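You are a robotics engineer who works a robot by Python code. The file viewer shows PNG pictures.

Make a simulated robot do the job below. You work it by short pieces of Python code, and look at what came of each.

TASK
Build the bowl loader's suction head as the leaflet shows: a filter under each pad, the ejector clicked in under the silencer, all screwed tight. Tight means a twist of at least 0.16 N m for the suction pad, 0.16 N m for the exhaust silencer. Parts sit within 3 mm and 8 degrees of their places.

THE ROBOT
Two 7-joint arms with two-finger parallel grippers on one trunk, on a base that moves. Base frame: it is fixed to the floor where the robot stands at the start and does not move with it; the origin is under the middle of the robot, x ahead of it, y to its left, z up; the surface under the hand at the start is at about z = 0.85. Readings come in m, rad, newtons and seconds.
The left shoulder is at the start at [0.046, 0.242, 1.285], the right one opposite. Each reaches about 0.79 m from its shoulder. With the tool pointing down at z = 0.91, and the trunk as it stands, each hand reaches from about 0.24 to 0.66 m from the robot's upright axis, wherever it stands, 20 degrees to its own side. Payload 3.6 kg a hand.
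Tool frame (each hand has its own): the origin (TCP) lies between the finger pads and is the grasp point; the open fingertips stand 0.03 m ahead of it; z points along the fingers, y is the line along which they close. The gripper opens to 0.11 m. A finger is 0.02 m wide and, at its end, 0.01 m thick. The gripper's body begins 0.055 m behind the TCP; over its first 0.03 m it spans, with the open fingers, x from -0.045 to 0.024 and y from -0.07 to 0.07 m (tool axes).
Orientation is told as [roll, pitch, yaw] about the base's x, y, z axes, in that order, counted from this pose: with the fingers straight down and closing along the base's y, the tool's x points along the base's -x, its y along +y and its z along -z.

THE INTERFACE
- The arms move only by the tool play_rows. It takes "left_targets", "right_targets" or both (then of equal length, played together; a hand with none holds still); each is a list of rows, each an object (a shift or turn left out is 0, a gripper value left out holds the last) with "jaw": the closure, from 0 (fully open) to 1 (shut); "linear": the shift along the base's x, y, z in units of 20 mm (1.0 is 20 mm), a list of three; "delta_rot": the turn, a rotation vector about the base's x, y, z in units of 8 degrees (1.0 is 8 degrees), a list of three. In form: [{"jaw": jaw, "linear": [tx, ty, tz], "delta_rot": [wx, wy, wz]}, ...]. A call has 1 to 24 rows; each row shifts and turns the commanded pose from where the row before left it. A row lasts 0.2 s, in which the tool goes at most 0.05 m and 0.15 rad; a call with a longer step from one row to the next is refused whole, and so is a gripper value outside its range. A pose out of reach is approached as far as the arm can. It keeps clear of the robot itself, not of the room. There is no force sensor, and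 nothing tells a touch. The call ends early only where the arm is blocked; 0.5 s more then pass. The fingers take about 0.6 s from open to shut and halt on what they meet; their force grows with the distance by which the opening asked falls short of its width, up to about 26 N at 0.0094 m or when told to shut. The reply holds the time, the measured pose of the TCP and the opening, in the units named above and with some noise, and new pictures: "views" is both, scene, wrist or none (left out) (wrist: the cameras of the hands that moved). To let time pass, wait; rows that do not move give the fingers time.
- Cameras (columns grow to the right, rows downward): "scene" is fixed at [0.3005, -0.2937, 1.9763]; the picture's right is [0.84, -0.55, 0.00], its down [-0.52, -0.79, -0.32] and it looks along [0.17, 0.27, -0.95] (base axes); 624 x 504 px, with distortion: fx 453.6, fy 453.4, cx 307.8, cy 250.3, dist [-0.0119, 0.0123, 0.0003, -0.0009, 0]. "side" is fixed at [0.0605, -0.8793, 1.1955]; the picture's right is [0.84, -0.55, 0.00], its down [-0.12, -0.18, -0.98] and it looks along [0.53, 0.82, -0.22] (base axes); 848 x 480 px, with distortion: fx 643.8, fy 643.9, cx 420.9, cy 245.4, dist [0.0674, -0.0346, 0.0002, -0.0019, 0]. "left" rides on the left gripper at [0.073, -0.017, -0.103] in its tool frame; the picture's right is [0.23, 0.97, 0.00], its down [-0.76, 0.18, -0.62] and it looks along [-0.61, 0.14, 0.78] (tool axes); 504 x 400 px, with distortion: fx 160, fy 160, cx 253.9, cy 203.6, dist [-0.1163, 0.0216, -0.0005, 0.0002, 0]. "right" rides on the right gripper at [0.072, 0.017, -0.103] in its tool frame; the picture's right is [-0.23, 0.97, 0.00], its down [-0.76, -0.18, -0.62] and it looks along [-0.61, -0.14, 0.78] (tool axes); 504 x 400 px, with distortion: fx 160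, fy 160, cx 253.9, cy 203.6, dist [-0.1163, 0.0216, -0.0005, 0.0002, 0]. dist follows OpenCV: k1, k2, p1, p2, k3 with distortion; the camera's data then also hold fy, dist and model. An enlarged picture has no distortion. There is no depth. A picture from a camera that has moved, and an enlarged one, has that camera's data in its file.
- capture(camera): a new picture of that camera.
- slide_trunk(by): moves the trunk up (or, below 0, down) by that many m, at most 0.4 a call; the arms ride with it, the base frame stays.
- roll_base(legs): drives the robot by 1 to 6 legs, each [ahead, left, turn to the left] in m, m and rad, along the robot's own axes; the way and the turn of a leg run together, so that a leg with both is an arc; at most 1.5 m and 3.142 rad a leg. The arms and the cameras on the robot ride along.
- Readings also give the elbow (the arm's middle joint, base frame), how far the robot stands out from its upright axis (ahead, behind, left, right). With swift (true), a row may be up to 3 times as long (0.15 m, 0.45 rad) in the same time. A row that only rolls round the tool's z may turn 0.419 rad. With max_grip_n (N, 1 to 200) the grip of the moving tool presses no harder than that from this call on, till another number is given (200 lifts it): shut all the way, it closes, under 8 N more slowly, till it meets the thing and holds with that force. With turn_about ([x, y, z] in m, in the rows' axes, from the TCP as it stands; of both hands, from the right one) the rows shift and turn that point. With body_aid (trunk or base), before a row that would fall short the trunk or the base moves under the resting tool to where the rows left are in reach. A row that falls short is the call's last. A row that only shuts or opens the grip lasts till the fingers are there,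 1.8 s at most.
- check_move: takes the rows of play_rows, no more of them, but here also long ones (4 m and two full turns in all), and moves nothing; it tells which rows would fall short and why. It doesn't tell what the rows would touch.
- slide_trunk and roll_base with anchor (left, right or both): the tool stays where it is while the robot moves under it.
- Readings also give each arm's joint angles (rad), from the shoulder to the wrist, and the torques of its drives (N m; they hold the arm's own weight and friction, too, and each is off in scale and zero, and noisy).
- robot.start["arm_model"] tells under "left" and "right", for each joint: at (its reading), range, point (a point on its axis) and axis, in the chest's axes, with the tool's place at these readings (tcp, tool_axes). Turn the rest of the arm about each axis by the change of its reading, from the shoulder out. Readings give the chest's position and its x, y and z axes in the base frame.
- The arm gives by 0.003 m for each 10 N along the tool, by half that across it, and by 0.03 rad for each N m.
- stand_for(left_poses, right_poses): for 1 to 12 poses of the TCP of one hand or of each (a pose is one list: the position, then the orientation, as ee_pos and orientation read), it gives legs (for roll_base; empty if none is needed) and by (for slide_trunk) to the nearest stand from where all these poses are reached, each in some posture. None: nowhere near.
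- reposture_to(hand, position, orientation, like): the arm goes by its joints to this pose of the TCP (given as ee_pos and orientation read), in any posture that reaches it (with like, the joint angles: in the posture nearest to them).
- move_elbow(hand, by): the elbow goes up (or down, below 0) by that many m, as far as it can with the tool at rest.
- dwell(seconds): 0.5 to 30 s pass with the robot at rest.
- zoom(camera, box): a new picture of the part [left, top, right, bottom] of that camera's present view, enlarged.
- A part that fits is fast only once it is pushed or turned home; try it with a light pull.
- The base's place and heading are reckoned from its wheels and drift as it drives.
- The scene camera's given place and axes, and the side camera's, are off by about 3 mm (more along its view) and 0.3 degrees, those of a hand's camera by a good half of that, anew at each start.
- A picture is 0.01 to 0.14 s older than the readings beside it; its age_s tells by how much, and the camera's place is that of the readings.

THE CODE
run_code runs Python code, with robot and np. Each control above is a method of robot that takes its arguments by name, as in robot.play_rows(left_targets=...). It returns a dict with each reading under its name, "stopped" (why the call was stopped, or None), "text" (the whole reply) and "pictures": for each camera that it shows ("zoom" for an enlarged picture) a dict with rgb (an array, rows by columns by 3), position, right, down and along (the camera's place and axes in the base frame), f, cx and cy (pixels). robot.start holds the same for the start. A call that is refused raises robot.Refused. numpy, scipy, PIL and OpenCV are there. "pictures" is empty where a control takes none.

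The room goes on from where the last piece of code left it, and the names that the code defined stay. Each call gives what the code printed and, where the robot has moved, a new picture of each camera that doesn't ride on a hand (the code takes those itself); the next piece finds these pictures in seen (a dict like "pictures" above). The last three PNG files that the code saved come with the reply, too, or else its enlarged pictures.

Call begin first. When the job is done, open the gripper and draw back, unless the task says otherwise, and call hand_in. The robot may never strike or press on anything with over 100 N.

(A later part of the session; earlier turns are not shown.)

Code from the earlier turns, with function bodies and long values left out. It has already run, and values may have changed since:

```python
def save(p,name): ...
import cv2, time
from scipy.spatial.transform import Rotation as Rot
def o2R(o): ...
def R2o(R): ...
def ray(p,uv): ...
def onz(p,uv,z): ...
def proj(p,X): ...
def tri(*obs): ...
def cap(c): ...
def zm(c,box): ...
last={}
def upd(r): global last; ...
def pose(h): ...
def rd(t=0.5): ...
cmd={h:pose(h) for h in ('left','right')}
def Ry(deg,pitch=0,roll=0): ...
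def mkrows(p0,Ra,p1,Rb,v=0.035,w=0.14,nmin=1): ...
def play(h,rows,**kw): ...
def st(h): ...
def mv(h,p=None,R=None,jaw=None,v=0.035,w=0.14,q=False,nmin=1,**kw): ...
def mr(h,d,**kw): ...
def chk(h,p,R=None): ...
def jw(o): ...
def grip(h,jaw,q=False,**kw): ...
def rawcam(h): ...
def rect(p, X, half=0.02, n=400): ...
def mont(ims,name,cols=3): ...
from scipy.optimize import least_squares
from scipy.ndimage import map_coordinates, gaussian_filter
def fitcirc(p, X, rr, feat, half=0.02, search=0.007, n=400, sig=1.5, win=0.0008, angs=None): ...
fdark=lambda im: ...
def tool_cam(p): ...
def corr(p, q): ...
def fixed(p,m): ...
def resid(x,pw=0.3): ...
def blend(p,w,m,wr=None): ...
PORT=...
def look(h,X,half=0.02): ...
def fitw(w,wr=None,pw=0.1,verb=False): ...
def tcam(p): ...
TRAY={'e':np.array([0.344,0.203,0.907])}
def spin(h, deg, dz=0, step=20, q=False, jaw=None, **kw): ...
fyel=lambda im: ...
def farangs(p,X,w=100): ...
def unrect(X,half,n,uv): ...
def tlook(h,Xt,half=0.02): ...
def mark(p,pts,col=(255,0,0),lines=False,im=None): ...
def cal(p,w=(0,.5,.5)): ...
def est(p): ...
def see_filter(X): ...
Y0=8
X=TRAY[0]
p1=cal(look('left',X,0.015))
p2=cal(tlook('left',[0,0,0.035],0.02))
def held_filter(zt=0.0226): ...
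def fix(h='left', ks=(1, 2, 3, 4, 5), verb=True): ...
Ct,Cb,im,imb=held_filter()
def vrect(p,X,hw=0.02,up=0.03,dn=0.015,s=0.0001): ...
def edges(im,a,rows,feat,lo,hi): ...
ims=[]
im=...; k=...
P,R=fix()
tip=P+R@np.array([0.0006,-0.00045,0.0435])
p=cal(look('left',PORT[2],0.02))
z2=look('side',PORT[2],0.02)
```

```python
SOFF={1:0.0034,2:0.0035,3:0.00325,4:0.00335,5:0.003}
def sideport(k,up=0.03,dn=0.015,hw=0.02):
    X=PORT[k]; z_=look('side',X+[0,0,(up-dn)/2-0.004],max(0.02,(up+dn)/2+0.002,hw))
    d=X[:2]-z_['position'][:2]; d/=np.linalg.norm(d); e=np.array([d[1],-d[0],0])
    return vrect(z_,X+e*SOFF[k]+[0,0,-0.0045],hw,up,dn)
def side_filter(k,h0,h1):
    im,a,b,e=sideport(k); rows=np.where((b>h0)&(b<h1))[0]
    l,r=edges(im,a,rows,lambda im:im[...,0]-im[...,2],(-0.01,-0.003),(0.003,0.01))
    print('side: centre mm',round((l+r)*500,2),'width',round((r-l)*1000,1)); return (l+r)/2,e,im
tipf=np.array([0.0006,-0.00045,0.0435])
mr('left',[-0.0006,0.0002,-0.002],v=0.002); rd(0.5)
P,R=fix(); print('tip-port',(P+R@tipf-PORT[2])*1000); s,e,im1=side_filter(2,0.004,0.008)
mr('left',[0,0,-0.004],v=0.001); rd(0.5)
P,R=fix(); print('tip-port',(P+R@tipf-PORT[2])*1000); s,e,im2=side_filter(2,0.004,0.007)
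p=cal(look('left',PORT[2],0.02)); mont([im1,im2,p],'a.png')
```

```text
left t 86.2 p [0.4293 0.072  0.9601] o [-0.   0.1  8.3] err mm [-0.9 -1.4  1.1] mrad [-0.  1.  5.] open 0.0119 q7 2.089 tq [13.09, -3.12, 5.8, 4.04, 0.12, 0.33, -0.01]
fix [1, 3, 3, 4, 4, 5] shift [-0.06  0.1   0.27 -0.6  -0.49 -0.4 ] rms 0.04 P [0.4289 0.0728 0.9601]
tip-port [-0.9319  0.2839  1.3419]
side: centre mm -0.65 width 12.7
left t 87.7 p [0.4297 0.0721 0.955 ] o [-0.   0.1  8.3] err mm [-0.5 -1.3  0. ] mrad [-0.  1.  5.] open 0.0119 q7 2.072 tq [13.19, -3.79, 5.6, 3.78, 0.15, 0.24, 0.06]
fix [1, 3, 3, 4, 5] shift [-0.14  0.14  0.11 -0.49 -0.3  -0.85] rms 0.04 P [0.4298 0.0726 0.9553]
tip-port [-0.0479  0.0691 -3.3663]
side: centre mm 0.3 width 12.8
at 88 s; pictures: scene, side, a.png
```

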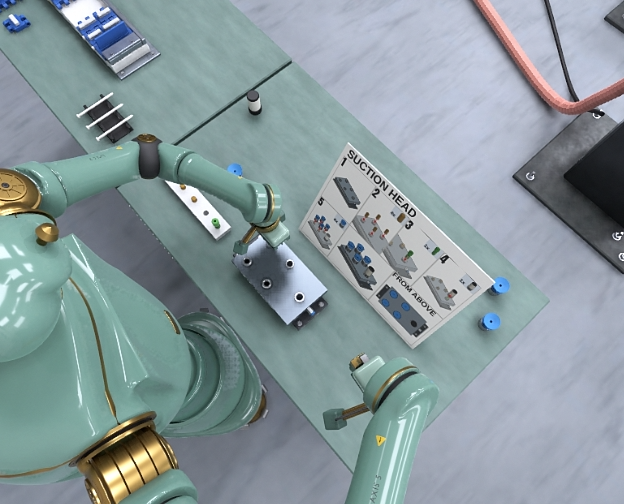

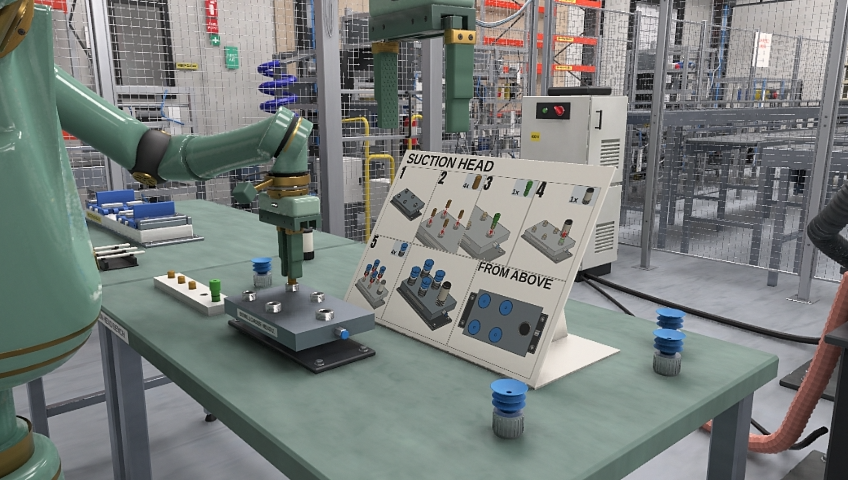

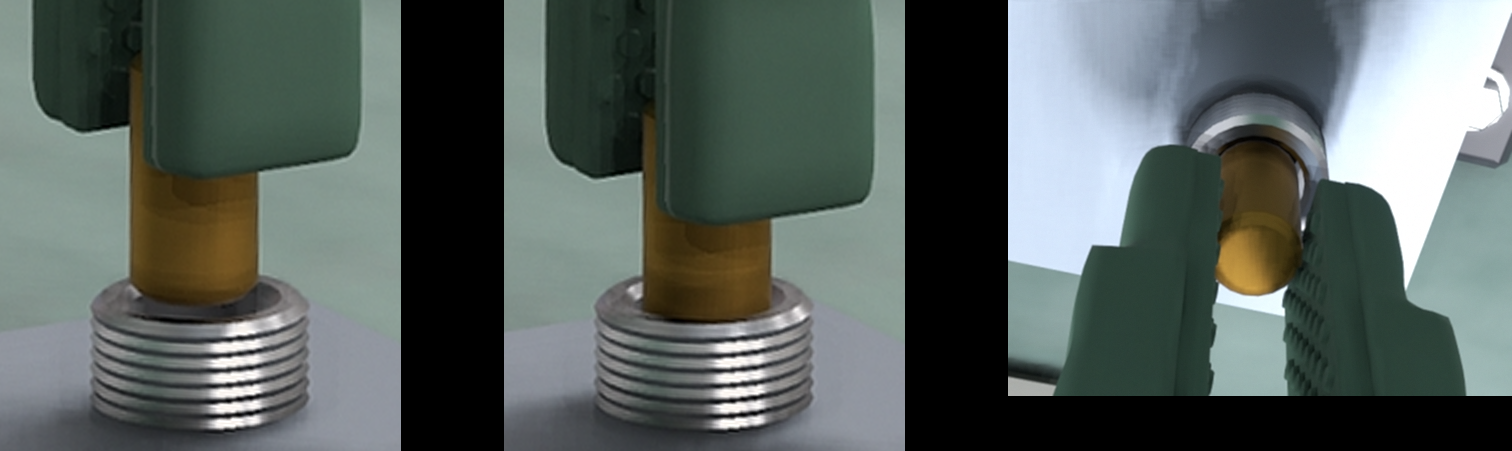

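```python
mr('left',[0,0,-0.007],v=0.0015); rd(0.5)
P,R=fix(); print('tip-port',(P+R@tipf-PORT[2])*1000); im1=sideport(2)[0]; held_filter()
grip('left',jw(0.028)); rd(0.5); im2=sideport(2)[0]
mr('left',[0,0,0.035],v=0.01); im3=sideport(2)[0]
p=cal(look('left',PORT[2],0.02)); mont([im1,im2,im3,p],'a.png',cols=4)
```

```text
left t 89.6 p [0.4288 0.0725 0.9462] o [-0.   0.1  8.3] err mm [-1.4 -0.9 -1.8] mrad [-0.  1.  5.] open 0.0119 q7 2.053 tq [13.31, -3.57, 5.61, 4.15, 0.23, 0.23, 0.04]
fix [1, 3, 3, 4, 5] shift [ 0.    0.56  0.83 -0.41 -0.61 -0.28] rms 0.04 P [0.4293 0.0731 0.9478]
tip-port [ -0.5042   0.4973 -10.8747]
held top [-0.5744 -0.2796 22.6   ] 6.2 bottom [ 0.23    0.1597 42.1   ] 5.72
left t 90.7 p [0.4283 0.0729 0.946 ] o [-0.   0.1  8.3] err mm [-1.9 -0.5 -2. ] mrad [-0.  1.  5.] open 0.0279 q7 2.051 tq [13.23, -3.3, 5.63, 3.69, 0.22, 0.23, 0.05]
left t 92.5 p [0.4283 0.0722 0.9817] o [-0.   0.1  8.3] err mm [-1.9 -1.2 -1.3] mrad [-0.  1.  5.] open 0.0279 q7 2.157 tq [14.0, -2.87, 5.7, 3.7, 0.26, 0.19, 0.06]
at 92 s; pictures: scene, side
```

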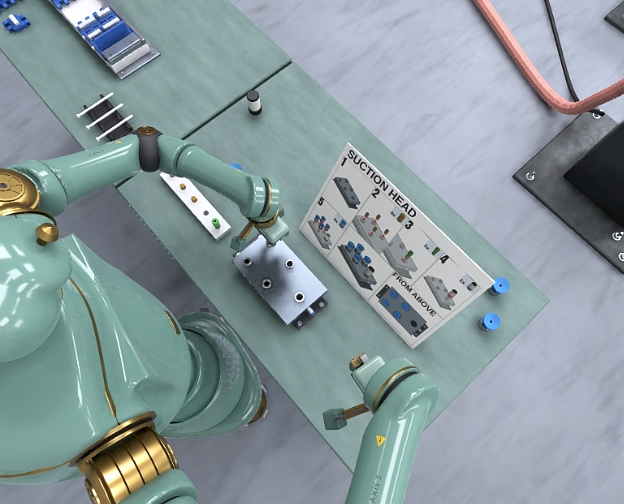

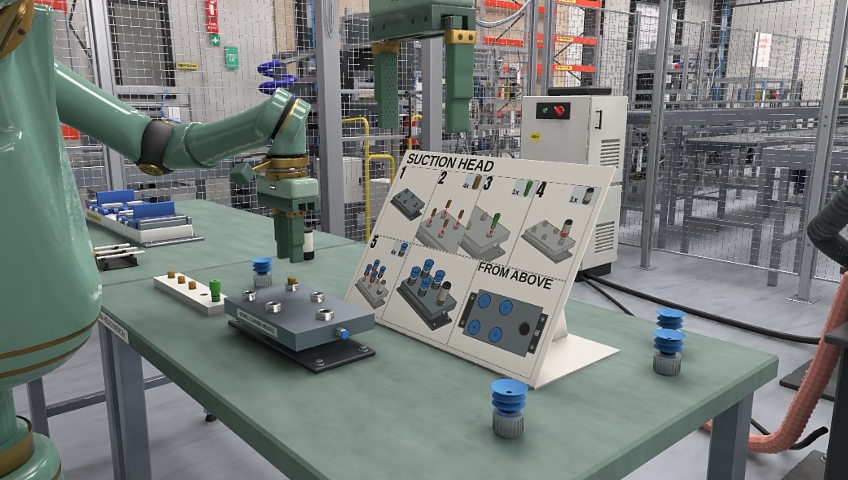

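View /workdir/runs/start0/a.png

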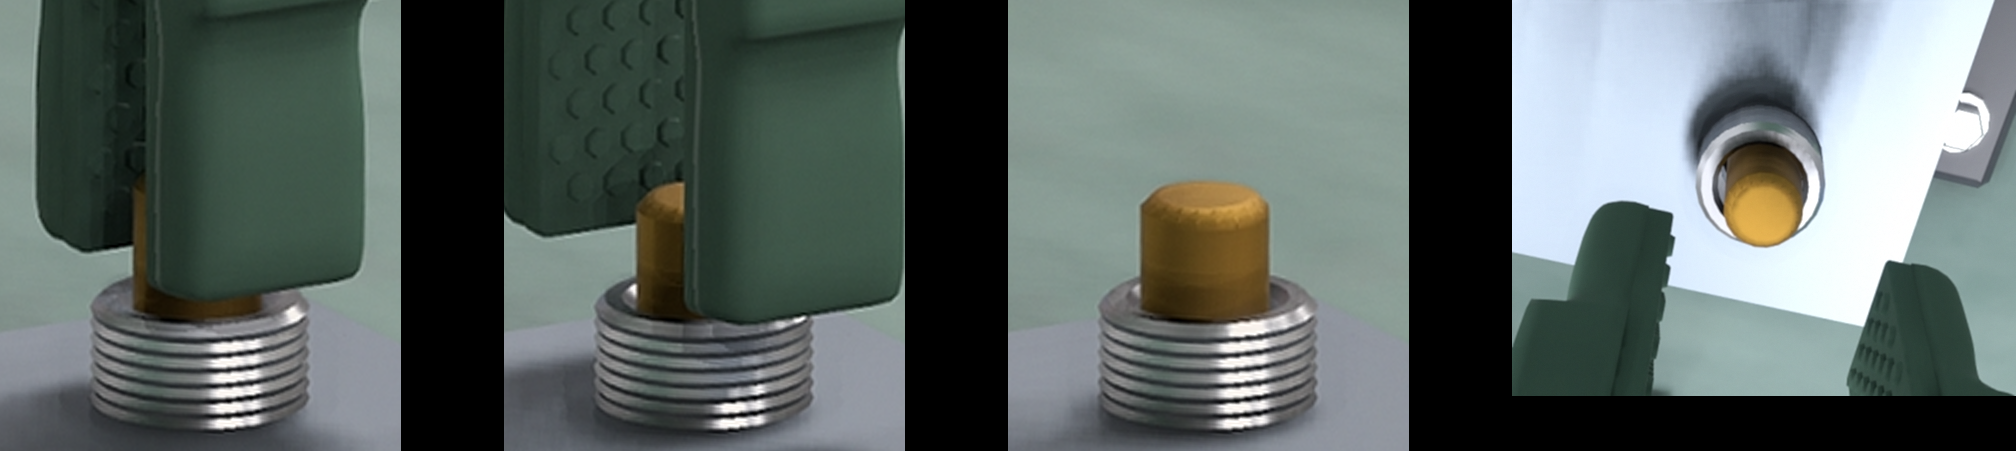

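```python
def pick_filter(i):
    X=TRAY[i]
    mv('left',[cmd['left'][0][0],cmd['left'][0][1],0.985],q=True)
    mv('left',[X[0]+0.0005,X[1]+0.0008,0.985],Ry(Y0),jaw=jw(0.028),q=True)
    mv('left',[X[0]+0.0005,X[1]+0.0008,0.92],v=0.02,q=True); rd(0.5)
    C,P,p,im=see_filter(X); assert np.linalg.norm((C-P)[:2])<0.004
    mr('left',[(C-P)[0]*.6,(C-P)[1]*.6,0.9005-P[2]],v=0.01,q=True); rd(0.5)
    for it in range(3):
        C,P,p,im=see_filter(X); d=C-P
        if abs(d[1])<0.0006 and abs(d[0])<0.0015 and abs(P[2]-0.9003)<0.001: break
        mr('left',[d[0]*.6,d[1]*.6,(0.9003-P[2])*.6],q=True); rd(0.5)
    grip('left',1.0,max_grip_n=15); assert 0.0105<last['left_opening']<0.0135
    mr('left',[0,0,0.024],v=0.006,q=True); mr('left',[0,0,0.055],v=0.02,q=True); rd(0.5)
    Ct,Cb,im,imb=held_filter(); return Ct,Cb,imb
def hover_filter(k,Cb):
    global tipf
    tipf=np.array([Cb[0]-0.0003,Cb[1],0.0435])
    T=PORT[k]-(cmd['left'][1]@tipf)*[1,1,0]+[0.0008,0.0008,0]
    mv('left',[T[0],T[1],0.98],q=True); mv('left',[T[0],T[1],0.9625],v=0.008,q=True); rd(0.5)
    return meas_filter(k)
def meas_filter(k,h0=0.007,h1=0.011):
    P,R=fix(); d=P+R@tipf-PORT[k]; s,e,im=side_filter(k,h0,h1)
    ty=R[:2,1]; dd=np.linalg.solve(np.array([ty,e[:2]]),[ty@d[:2],s])
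    print('tip-port hand',np.round(d*1000,2),'with side',np.round(dd*1000,2)); return np.r_[(d[:2]+dd)/2,d[2]],im
Ct,Cb,imb=pick_filter(1); d,im=hover_filter(4,Cb); mont([imb,im],'a.png')
```

```text
filter [0.3295 0.3008 0.8782] r 6.36 0.02 tcp [0.3293 0.3011 0.9195] off mm [  0.15  -0.25 -41.24]
filter [0.3296 0.3008 0.8782] r 6.39 0.03 tcp [0.3297 0.3011 0.9009] off mm [ -0.07  -0.26 -22.65]
left t 99.1 p [0.3291 0.301  0.9011] o [0.  0.1 8.3] err mm [-1.3  0.1  0.1] mrad [-0.  2.  5.] open 0.0119 q7 1.569 tq [7.59, 3.91, 5.13, 2.95, 0.15, 0.1, 0.03]
held top [ 0.8618 -0.7393 22.6   ] 5.7 bottom [ 1.9438 -0.9952 42.1   ] 6.25
fix [1, 2, 3, 5] shift [-0.34  0.2   0.77  0.05  0.24  0.48] rms 0.04 P [ 0.4414 -0.0002  0.9624]
side: centre mm 0.75 width 12.7
tip-port hand [-0.04  0.8   3.69] with side [1.25 0.99]
at 106 s; pictures: scene, side, a.png
```

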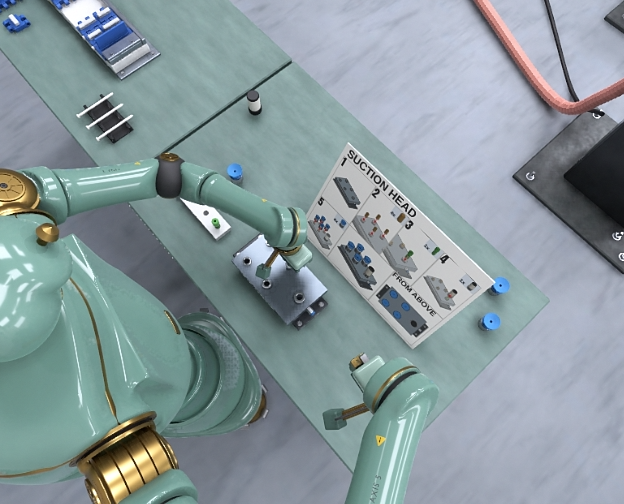

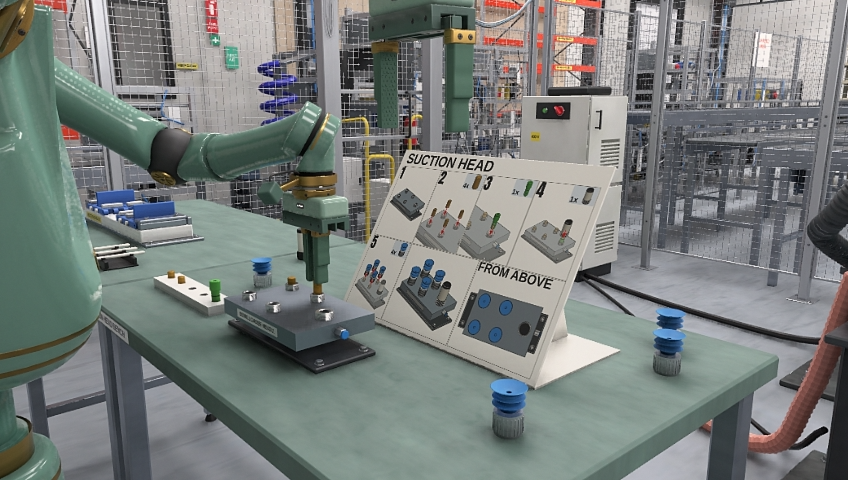

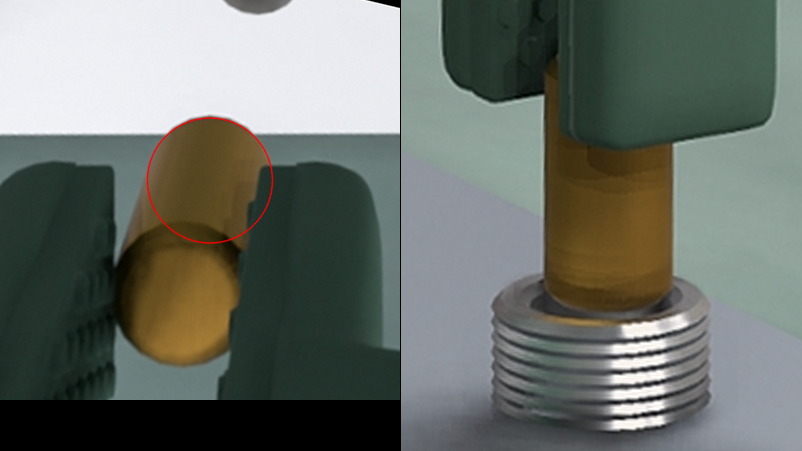

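```python
tipf=np.array([0.0005,-0.0006,0.0457])
mr('left',[-0.001,-0.0008,0],q=True); rd(0.5)
d,im0=meas_filter(4,0.005,0.009)
mr('left',[-d[0]*.5,-d[1]*.5,-0.005],v=0.001); rd(0.5)
d,im1=meas_filter(4,0.003,0.007); held_filter()
mont([im0,im1],'a.png')
```

```text
fix [1, 3, 5] shift [-0.21 -0.31 -0.15 -0.83  0.16 -0.3 ] rms 0.03 P [ 0.4404 -0.0006  0.9619]
side: centre mm -0.05 width 12.7
tip-port hand [0.03 0.97 0.94] with side [0.39 1.03]
left t 108.3 p [ 0.4424 -0.0016  0.957 ] o [0.1 0.1 8.3] err mm [ 1.4 -0.1 -0.5] mrad [1. 2. 5.] open 0.0119 q7 2.086 tq [13.88, -5.55, 5.68, 3.76, -0.06, 0.22, -0.02]
fix [1, 3, 5] shift [-0.72  0.2   0.7  -0.07  0.39  0.33] rms 0.05 P [ 0.4414 -0.002   0.9577]
side: centre mm 0.95 width 12.7
tip-port hand [ 0.99 -0.43 -3.25] with side [ 0.84 -0.45]
held top [ 0.9815 -0.657  22.6   ] 5.81 bottom [ 0.7856 -0.1379 42.1   ] 6.01
at 109 s; pictures: scene, side, a.png
```

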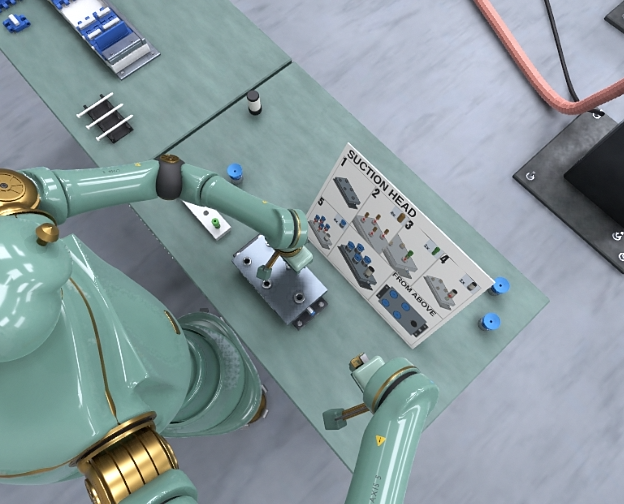

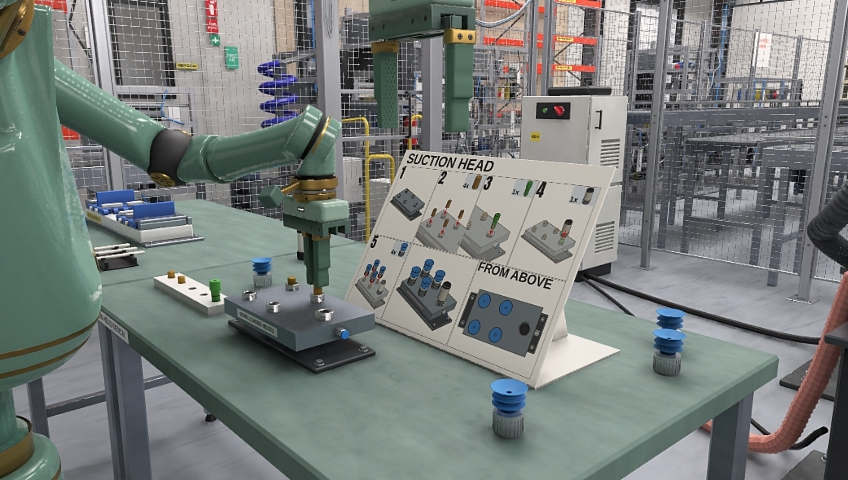

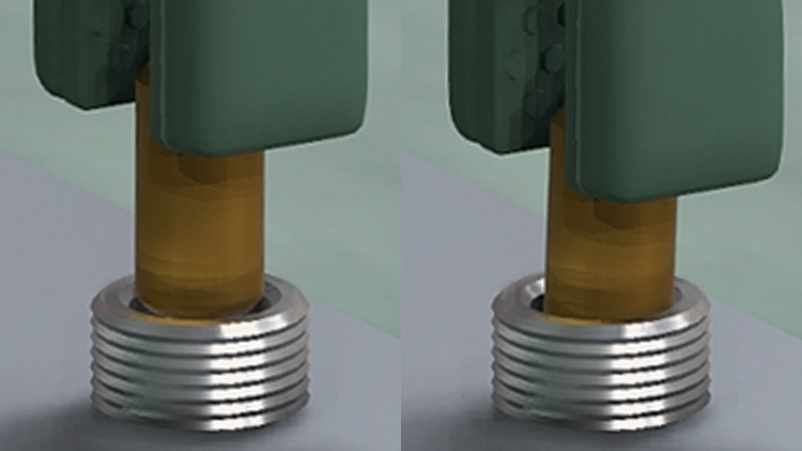

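```python
def finish_filter(k,d):
    mr('left',[-d[0]*.7,-d[1]*.7,-0.0105-d[2]],v=0.0015); rd(0.5); im1=sideport(k)[0]
    grip('left',jw(0.028),q=True); rd(0.5)
    mr('left',[0,0,0.035],v=0.01,q=True); im3=sideport(k)[0]
    return im1,im3
a1,a2=finish_filter(4,d)
Ct,Cb,imb=pick_filter(2); d,im=hover_filter(1,Cb); mont([a1,a2,imb,im],'a.png',cols=2)
```

```text
left t 110.7 p [ 0.4396 -0.0016  0.9513] o [-0.   0.1  8.3] err mm [-0.8 -0.4  1. ] mrad [-0.  1.  5.] open 0.0119 q7 2.073 tq [14.1, -4.67, 4.98, 4.29, 0.36, 0.06, 0.06]
filter [0.3228 0.3493 0.8784] r 6.36 0.03 tcp [0.3245 0.3511 0.9204] off mm [ -1.74  -1.83 -42.03]
filter [0.3222 0.3498 0.8784] r 6.39 0.02 tcp [0.3218 0.351  0.9018] off mm [  0.33  -1.24 -23.38]
filter [0.3229 0.3496 0.8784] r 6.37 0.03 tcp [0.3225 0.35   0.9   ] off mm [  0.41  -0.41 -21.64]
left t 121.7 p [0.3232 0.3494 0.8996] o [0.  0.1 8.3] err mm [0.7 0.7 0.4] mrad [-0.  2.  5.] open 0.0118 q7 1.395 tq [5.7, 6.44, 5.59, 2.71, 0.15, 0.21, -0.01]
held top [-0.838  -0.2644 22.6   ] 6.05 bottom [ 0.3174 -0.4721 42.1   ] 6.44
fix [3, 3, 5] shift [-0.79  0.18  0.07 -0.31  0.2   0.19] rms 0.03 P [0.3551 0.0631 0.9636]
side: centre mm -1.15 width 12.7
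tip-port hand [-0.86  1.03  4.88] with side [-0.88  1.03]
at 128 s; pictures: scene, side, a.png
```

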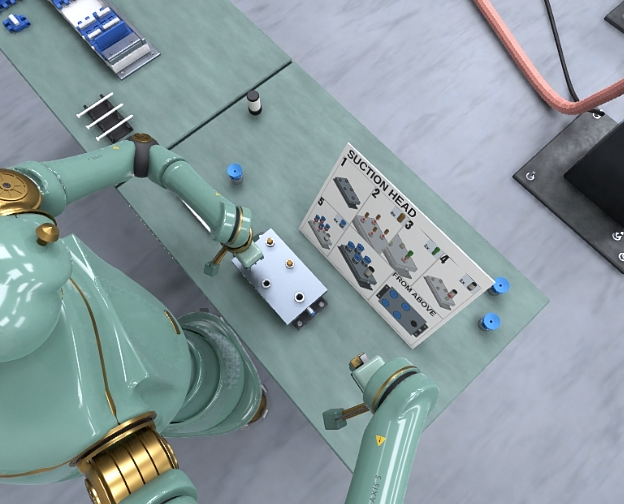

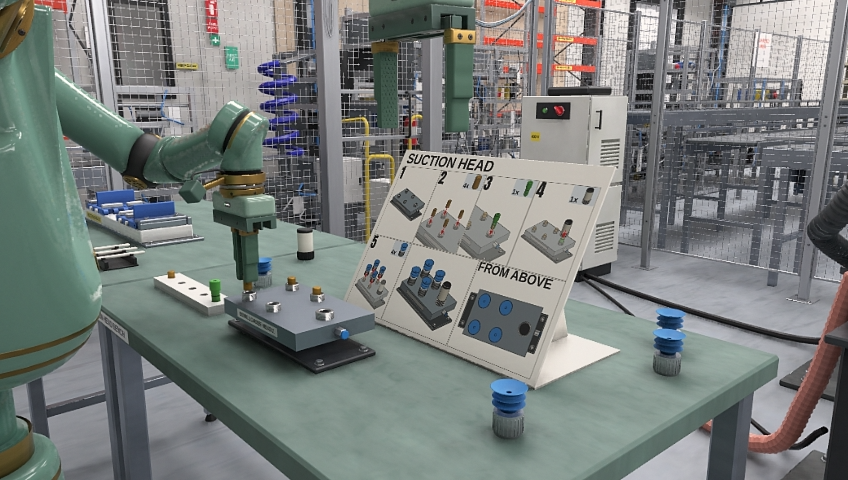

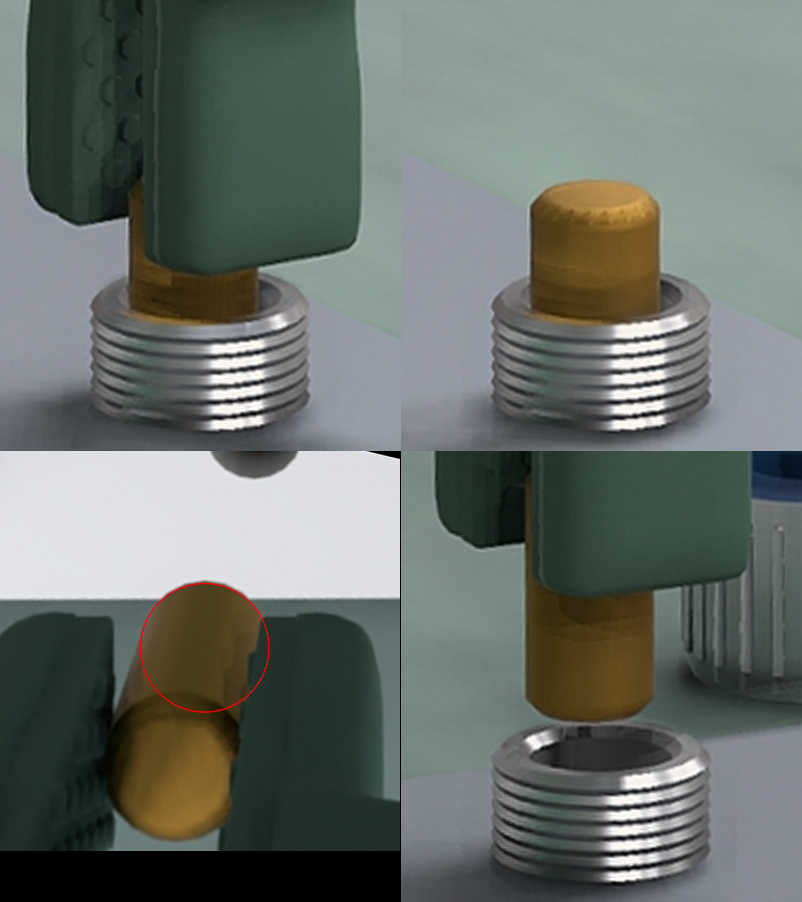

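```python
def enter_filter(k,d):
    mr('left',[-d[0]*.8,-d[1]*.8,0.002-d[2]],q=True); rd(0.5)
    for it in range(3):
        d,im0=meas_filter(k,0.006,0.009)
        if np.linalg.norm(d[:2])<0.001: break
        mr('left',[-d[0]*.5,-d[1]*.5,0],q=True); rd(0.5)
    mr('left',[-d[0]*.4,-d[1]*.4,-0.0035-d[2]],v=0.001); rd(0.5)
    d,im1=meas_filter(k,0.003,0.006); held_filter(); return d,im0,im1
d,im0,im1=enter_filter(1,d); mont([im0,im1],'a.png')
```

```text
fix [3, 3, 4, 5] shift [-0.24  0.82 -0.02 -1.07  0.28  0.75] rms 0.08 P [0.3565 0.0624 0.9608]
side: centre mm 0.2 width 12.8
tip-port hand [0.5  0.31 2.13] with side [0.3  0.28]
left t 130.6 p [0.3571 0.0619 0.9554] o [0.1 0.2 8.3] err mm [-0.2  0.   1.4] mrad [1. 3. 5.] open 0.0118 q7 2.346 tq [11.35, -3.66, 5.56, 3.47, -0.09, 0.15, 0.0]
fix [3, 3, 5] shift [-0.24  0.61  0.51 -0.44 -0.51  0.27] rms 0.04 P [0.3569 0.0623 0.9557]
side: centre mm 0.55 width 12.7
tip-port hand [ 0.84  0.2  -2.97] with side [0.63 0.17]
held top [-0.6426 -0.2678 22.6   ] 6.15 bottom [ 0.8792 -0.4293 42.1   ] 6.0
at 131 s; pictures: scene, side, a.png
```

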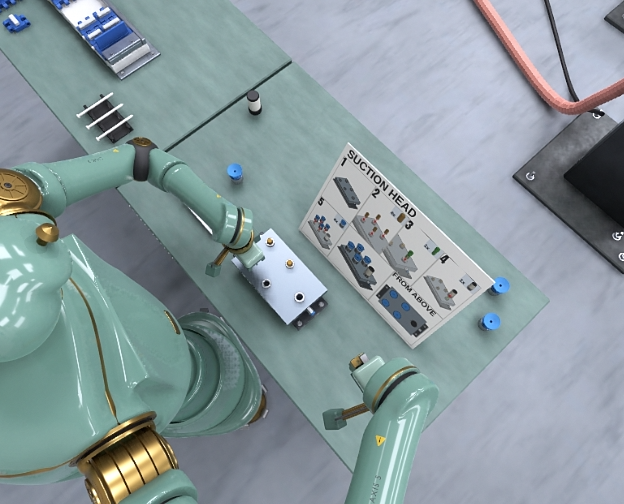

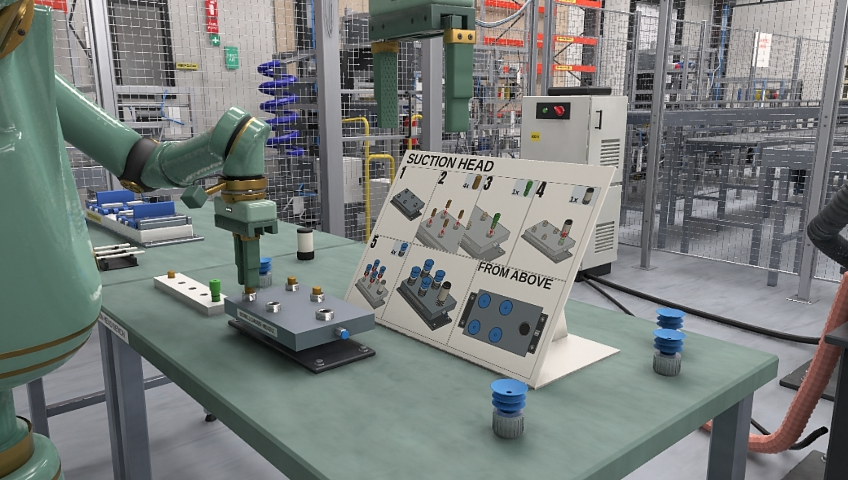

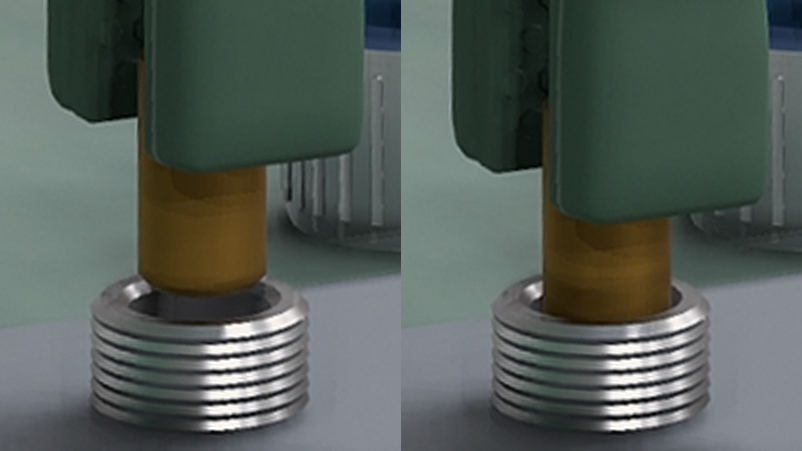

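```python
a1,a2=finish_filter(1,d)
Ct,Cb,imb=pick_filter(3); d,im=hover_filter(3,Cb); mont([a1,a2,imb,im],'a.png',cols=2)
```

```text
left t 132.8 p [0.3553 0.0609 0.9477] o [0.1 0.1 8.3] err mm [-1.4 -0.9  1.2] mrad [1. 2. 5.] open 0.0118 q7 2.323 tq [10.6, -2.69, 5.07, 4.14, 0.18, 0.23, 0.05]
filter [0.3148 0.3992 0.878 ] r 6.35 0.03 tcp [0.3155 0.4002 0.922 ] off mm [ -0.78  -1.01 -44.  ]
filter [0.317  0.3987 0.878 ] r 6.4 0.02 tcp [0.3165 0.3995 0.9005] off mm [  0.48  -0.8  -22.5 ]
filter [0.3155 0.3989 0.878 ] r 6.36 0.03 tcp [0.315  0.3991 0.8999] off mm [  0.48  -0.21 -21.93]
left t 144.8 p [0.3158 0.3991 0.9008] o [-0.1  0.2  8.3] err mm [-0.3  0.1  2.4] mrad [-1.  3.  5.] open 0.0119 q7 1.211 tq [6.15, 6.85, 5.48, 2.09, 0.22, 0.21, 0.02]
held top [-1.0758 -0.2684 22.6   ] 5.87 bottom [ 0.5835 -0.4935 42.1   ] 6.24
fix [1, 5] shift [-1.15 -0.09  0.34 -0.08  0.43  0.09] rms 0.02 P [ 0.3684 -0.0109  0.9646]
side: centre mm 0.75 width 12.7
tip-port hand [1.41 1.12 5.86] with side [1.18 1.08]
at 152 s; pictures: scene, side, a.png
```

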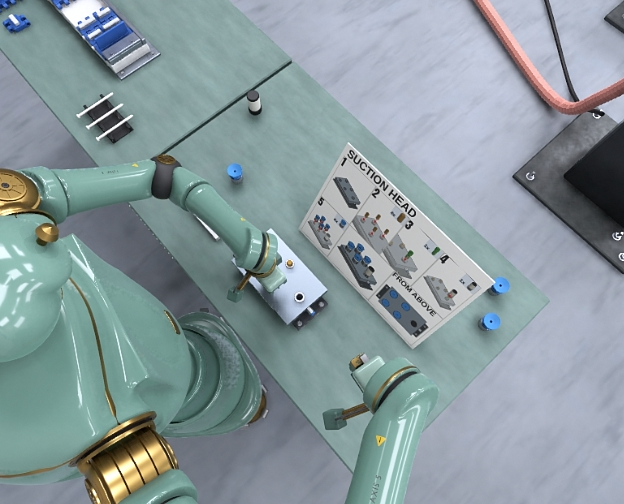

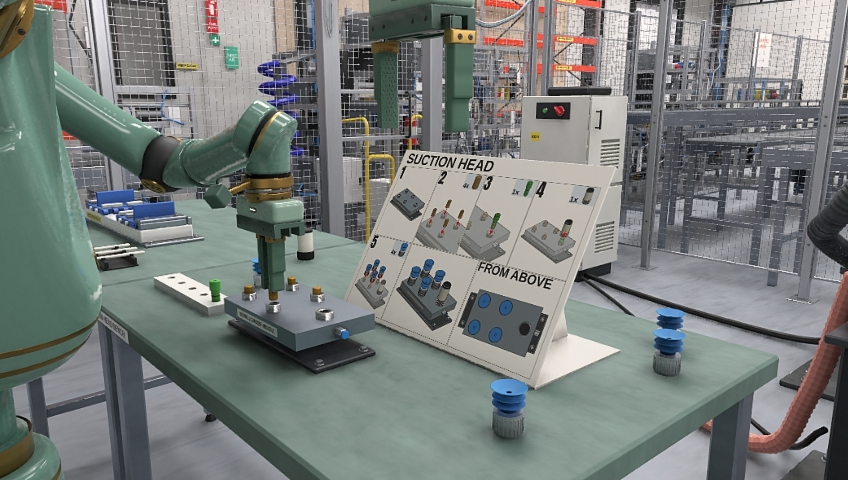

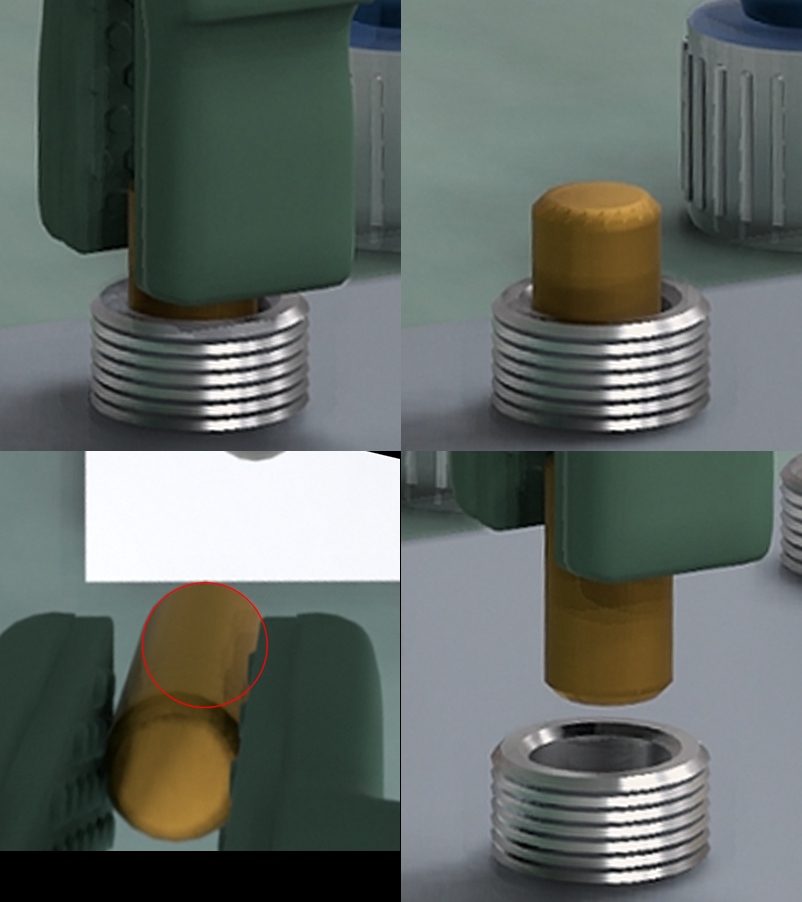

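```python
d,im0,im1=enter_filter(3,d); mont([im0,im1],'a.png')
```

```text
fix [5] shift [-0.07  0.02 -0.06  0.06  0.15 -0.  ] rms 0.0 P [ 0.367  -0.0115  0.9603]
side: centre mm -0.45 width 12.7
tip-port hand [0.03 0.5  1.59] with side [-0.32  0.45]
left t 154.4 p [ 0.3674 -0.0141  0.9548] o [-0.1  0.2  8.3] err mm [ 0.7 -1.7  1.2] mrad [-1.  3.  5.] open 0.0119 q7 2.365 tq [11.89, -6.03, 5.65, 3.73, 0.11, 0.31, 0.01]
fix [5] shift [ 0.    0.14 -0.04  0.19  0.03  0.14] rms 0.0 P [ 0.3674 -0.013   0.9549]
side: centre mm 0.4 width 12.8
tip-port hand [ 0.46 -0.92 -3.84] with side [ 0.08 -0.98]
held top [-0.6117 -0.258  22.6   ] 6.24 bottom [ 0.8073 -0.3168 42.1   ] 5.98
at 155 s; pictures: scene, side, a.png
```

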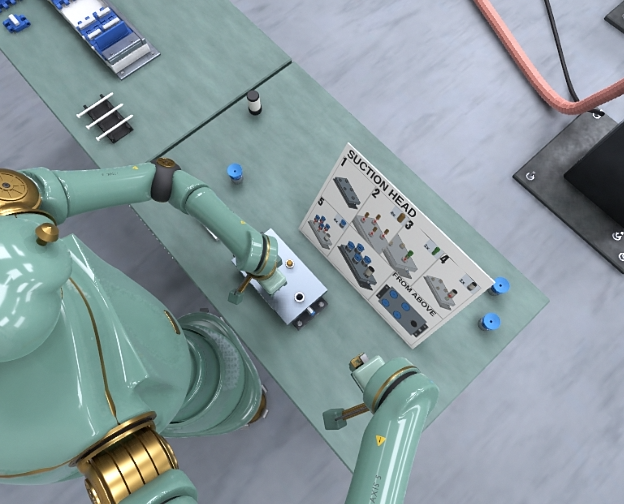

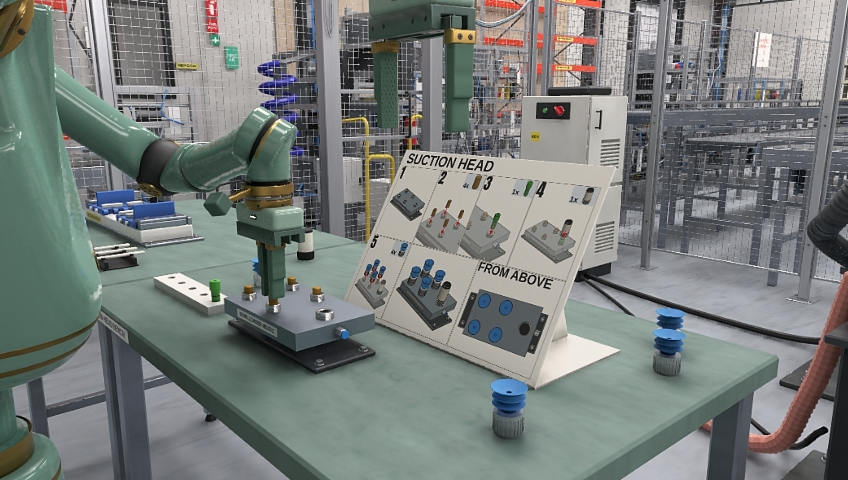

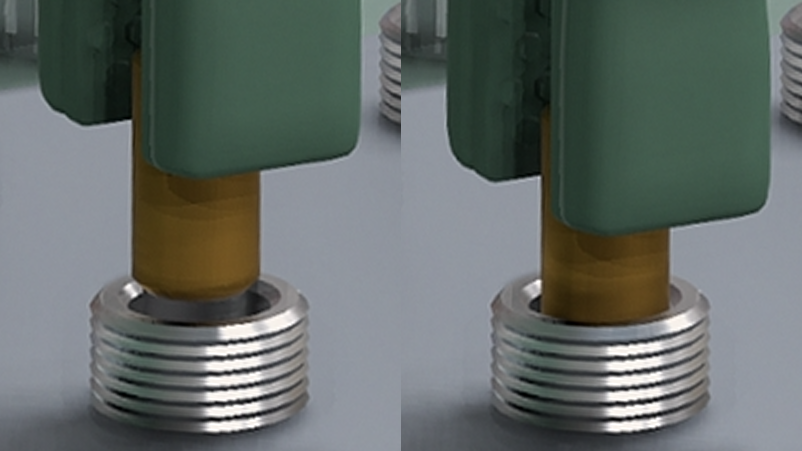

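```python
a1,a2=finish_filter(3,d)
mv('left',[cmd['left'][0][0],cmd['left'][0][1],0.99],q=True)
X=TRAY['e']
mv('left',[X[0]+0.0005,X[1]+0.0008,0.99],Ry(Y0),jaw=jw(0.034),q=True)
mont([sideport(k)[0] for k in (1,2,3,4)],'a.png',cols=4)
def see_ej(X):
    p=cal(look('left',X,0.015)); P,R=est(p)
    C,r,res,im=fitcirc(p,X,(0.0025,0.0033),lambda im:im[...,1],search=0.004,win=0.0004)
    print('ej',C,'r',round(r*1000,2),round(res*1000,2),'tcp',P,'off mm',np.round((C-P)*1000,2))
    return C,P,p,im
mv('left',[X[0]+0.0005,X[1]+0.0008,0.942],v=0.02,q=True); rd(0.5)
C,P,p,im=see_ej(X)
z2=look('side',X+[0,0,-0.02],0.035); im2=vrect(z2,X+[0.003,-0.001,-0.0045],0.02,0.02,0.045)[0]
mont([p,im,im2],'b.png')
```

```text
left t 156.1 p [ 0.3663 -0.0111  0.949 ] o [-0.1  0.2  8.3] err mm [-0.2  0.6  2.1] mrad [-1.  3.  5.] open 0.0119 q7 2.346 tq [11.73, -5.99, 5.56, 3.77, 0.13, 0.3, 0.0]
ej [0.3434 0.2022 0.9022] r 2.96 0.02 tcp [0.3437 0.2043 0.943 ] off mm [ -0.26  -2.11 -40.79]
at 163 s; pictures: scene, side, a.png, b.png
```

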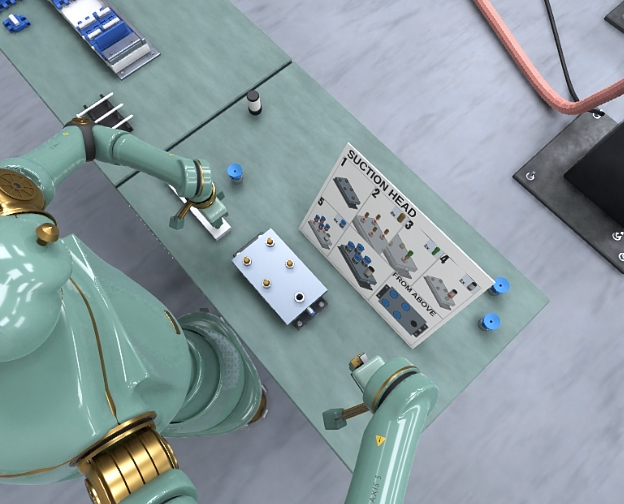

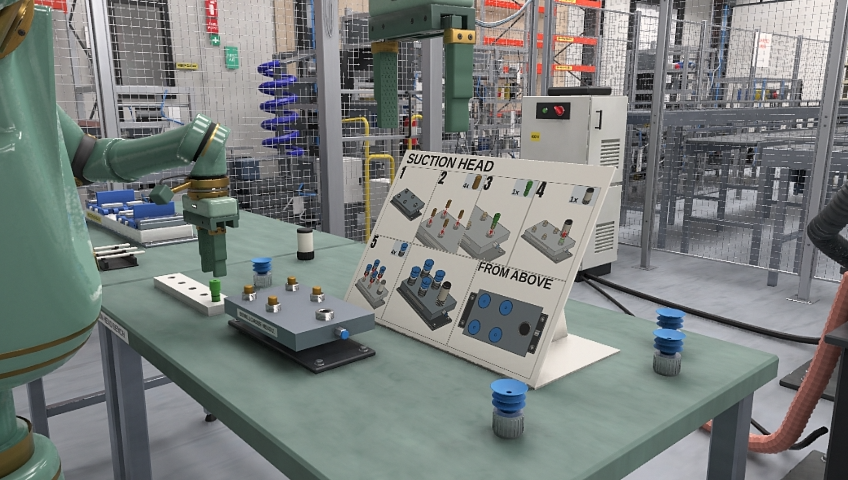

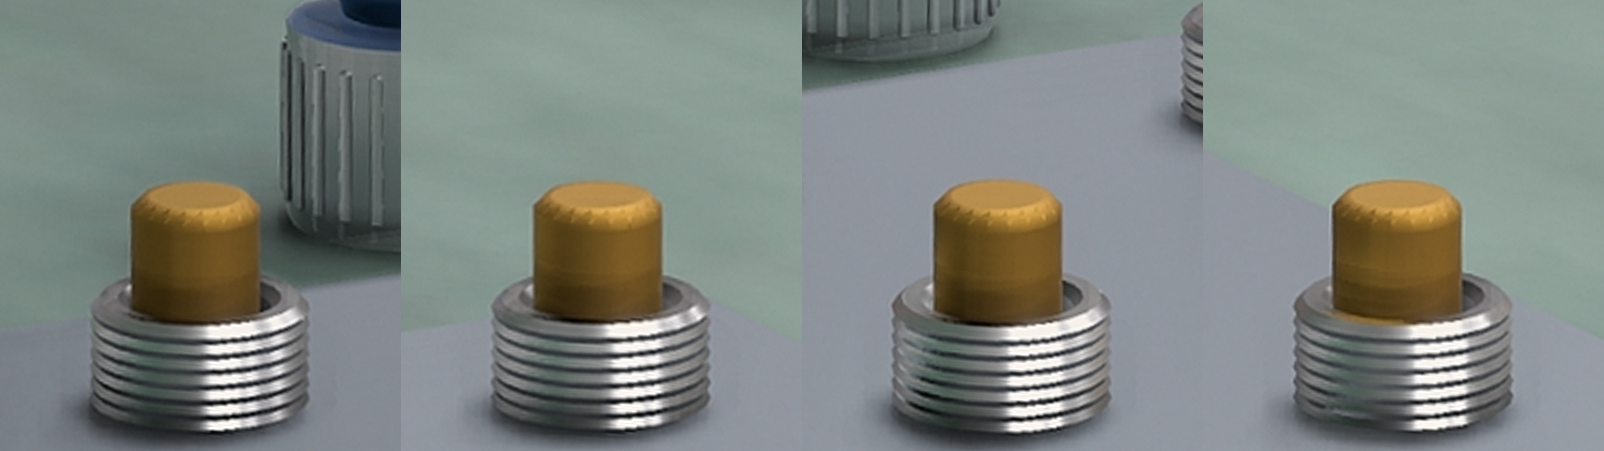

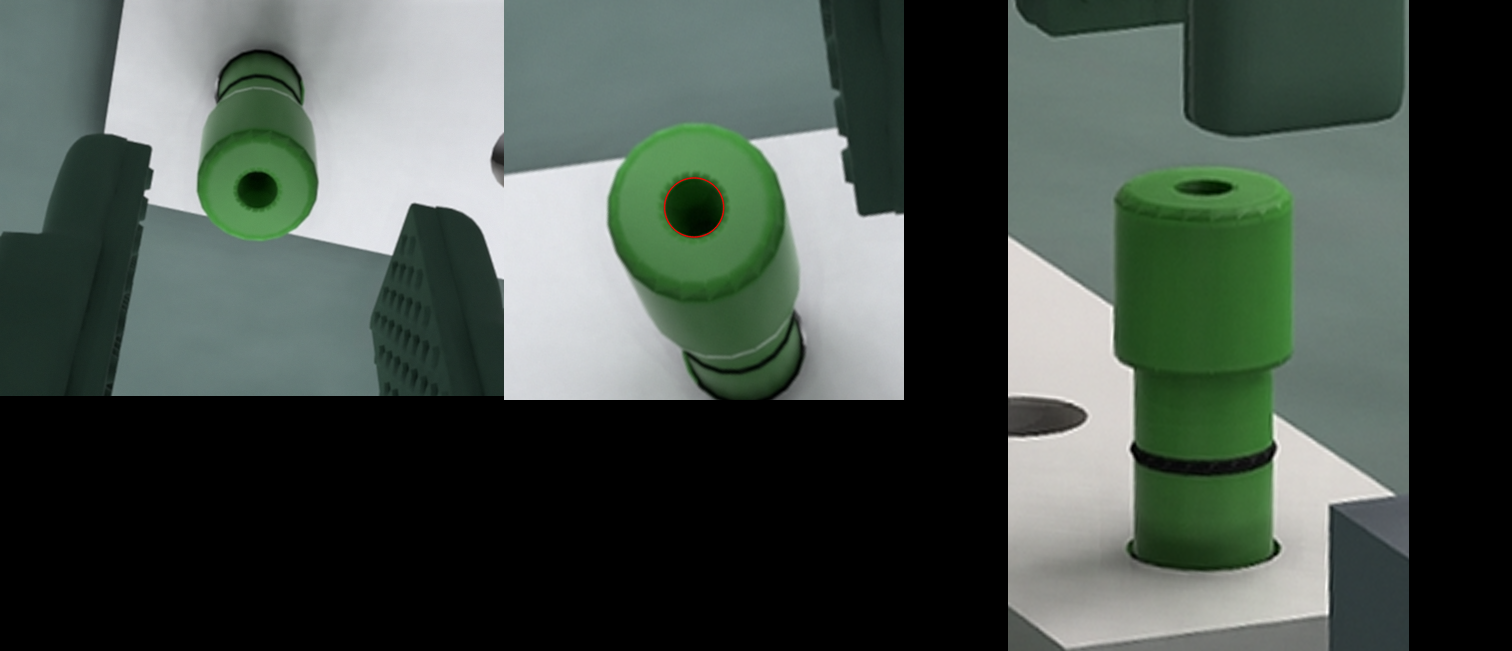

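```python
mr('left',[(C-P)[0]*.7,(C-P)[1]*.7,0.9192-P[2]],v=0.01,q=True); rd(0.5)
for it in range(4):
    C,P,p,im=see_ej(X); d=C-P
    if abs(d[1])<0.0005 and abs(d[0])<0.001 and abs(P[2]-0.9192)<0.001: break
    mr('left',[d[0]*.6,d[1]*.6,(0.9192-P[2])*.6],q=True); rd(0.5)
grip('left',1.0,max_grip_n=15); grip('left',1.0,max_grip_n=200); zt_e=P[2]-X[2]
mr('left',[0,0,0.024],v=0.006,q=True); mr('left',[0,0,0.055],v=0.02,q=True); rd(0.5); st('left')
def held_ej():
    t=tcam(tlook('left',[0,0,0.035],0.025))
    C,r,res,im=fitcirc(t,np.array([0,0,zt_e]),(0.0025,0.0033),lambda im:im[...,1],search=0.004,win=0.0004)
    print('held ej top',C*1000,round(r*1000,2)); return C,t
Ce,t=held_ej()
Xh=pose('left')[0]+[0,0,-0.045]; z2=look('side',Xh,0.035); im2=vrect(z2,Xh+[0.003,-0.001,-0.0045],0.02,0.03,0.03)[0]
mont([t,im2],'a.png')
```

```text
ej [0.3447 0.2013 0.9022] r 2.96 0.02 tcp [0.3456 0.2016 0.9199] off mm [ -0.98  -0.27 -17.7 ]
left t 165.7 p [0.3455 0.2024 0.9198] o [0.1 0.  8.1] err mm [1.  1.9 1.6] mrad [1. 0. 1.] open 0.017 q7 1.943 tq [9.23, 0.36, 4.71, 3.75, 0.2, 0.16, 0.06]
left t 166.1 p [0.3452 0.2026 0.9198] o [0.1 0.  8.1] err mm [0.7 2.1 1.6] mrad [1. 0. 1.] open 0.0166 q7 1.941 tq [8.19, 1.31, 4.81, 4.04, 0.17, 0.23, 0.0]
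left t 168.8 p [0.3456 0.2008 0.9986] o [0.1 0.1 8.2] err mm [1.1 0.3 1.4] mrad [2. 1. 3.] open 0.0166 q7 2.18 tq [9.37, -0.05, 5.58, 2.89, 0.17, 0.25, 0.0]
held ej top [ 0.5683 -0.3751 17.6982] 2.96
at 169 s; pictures: scene, side, a.png
```

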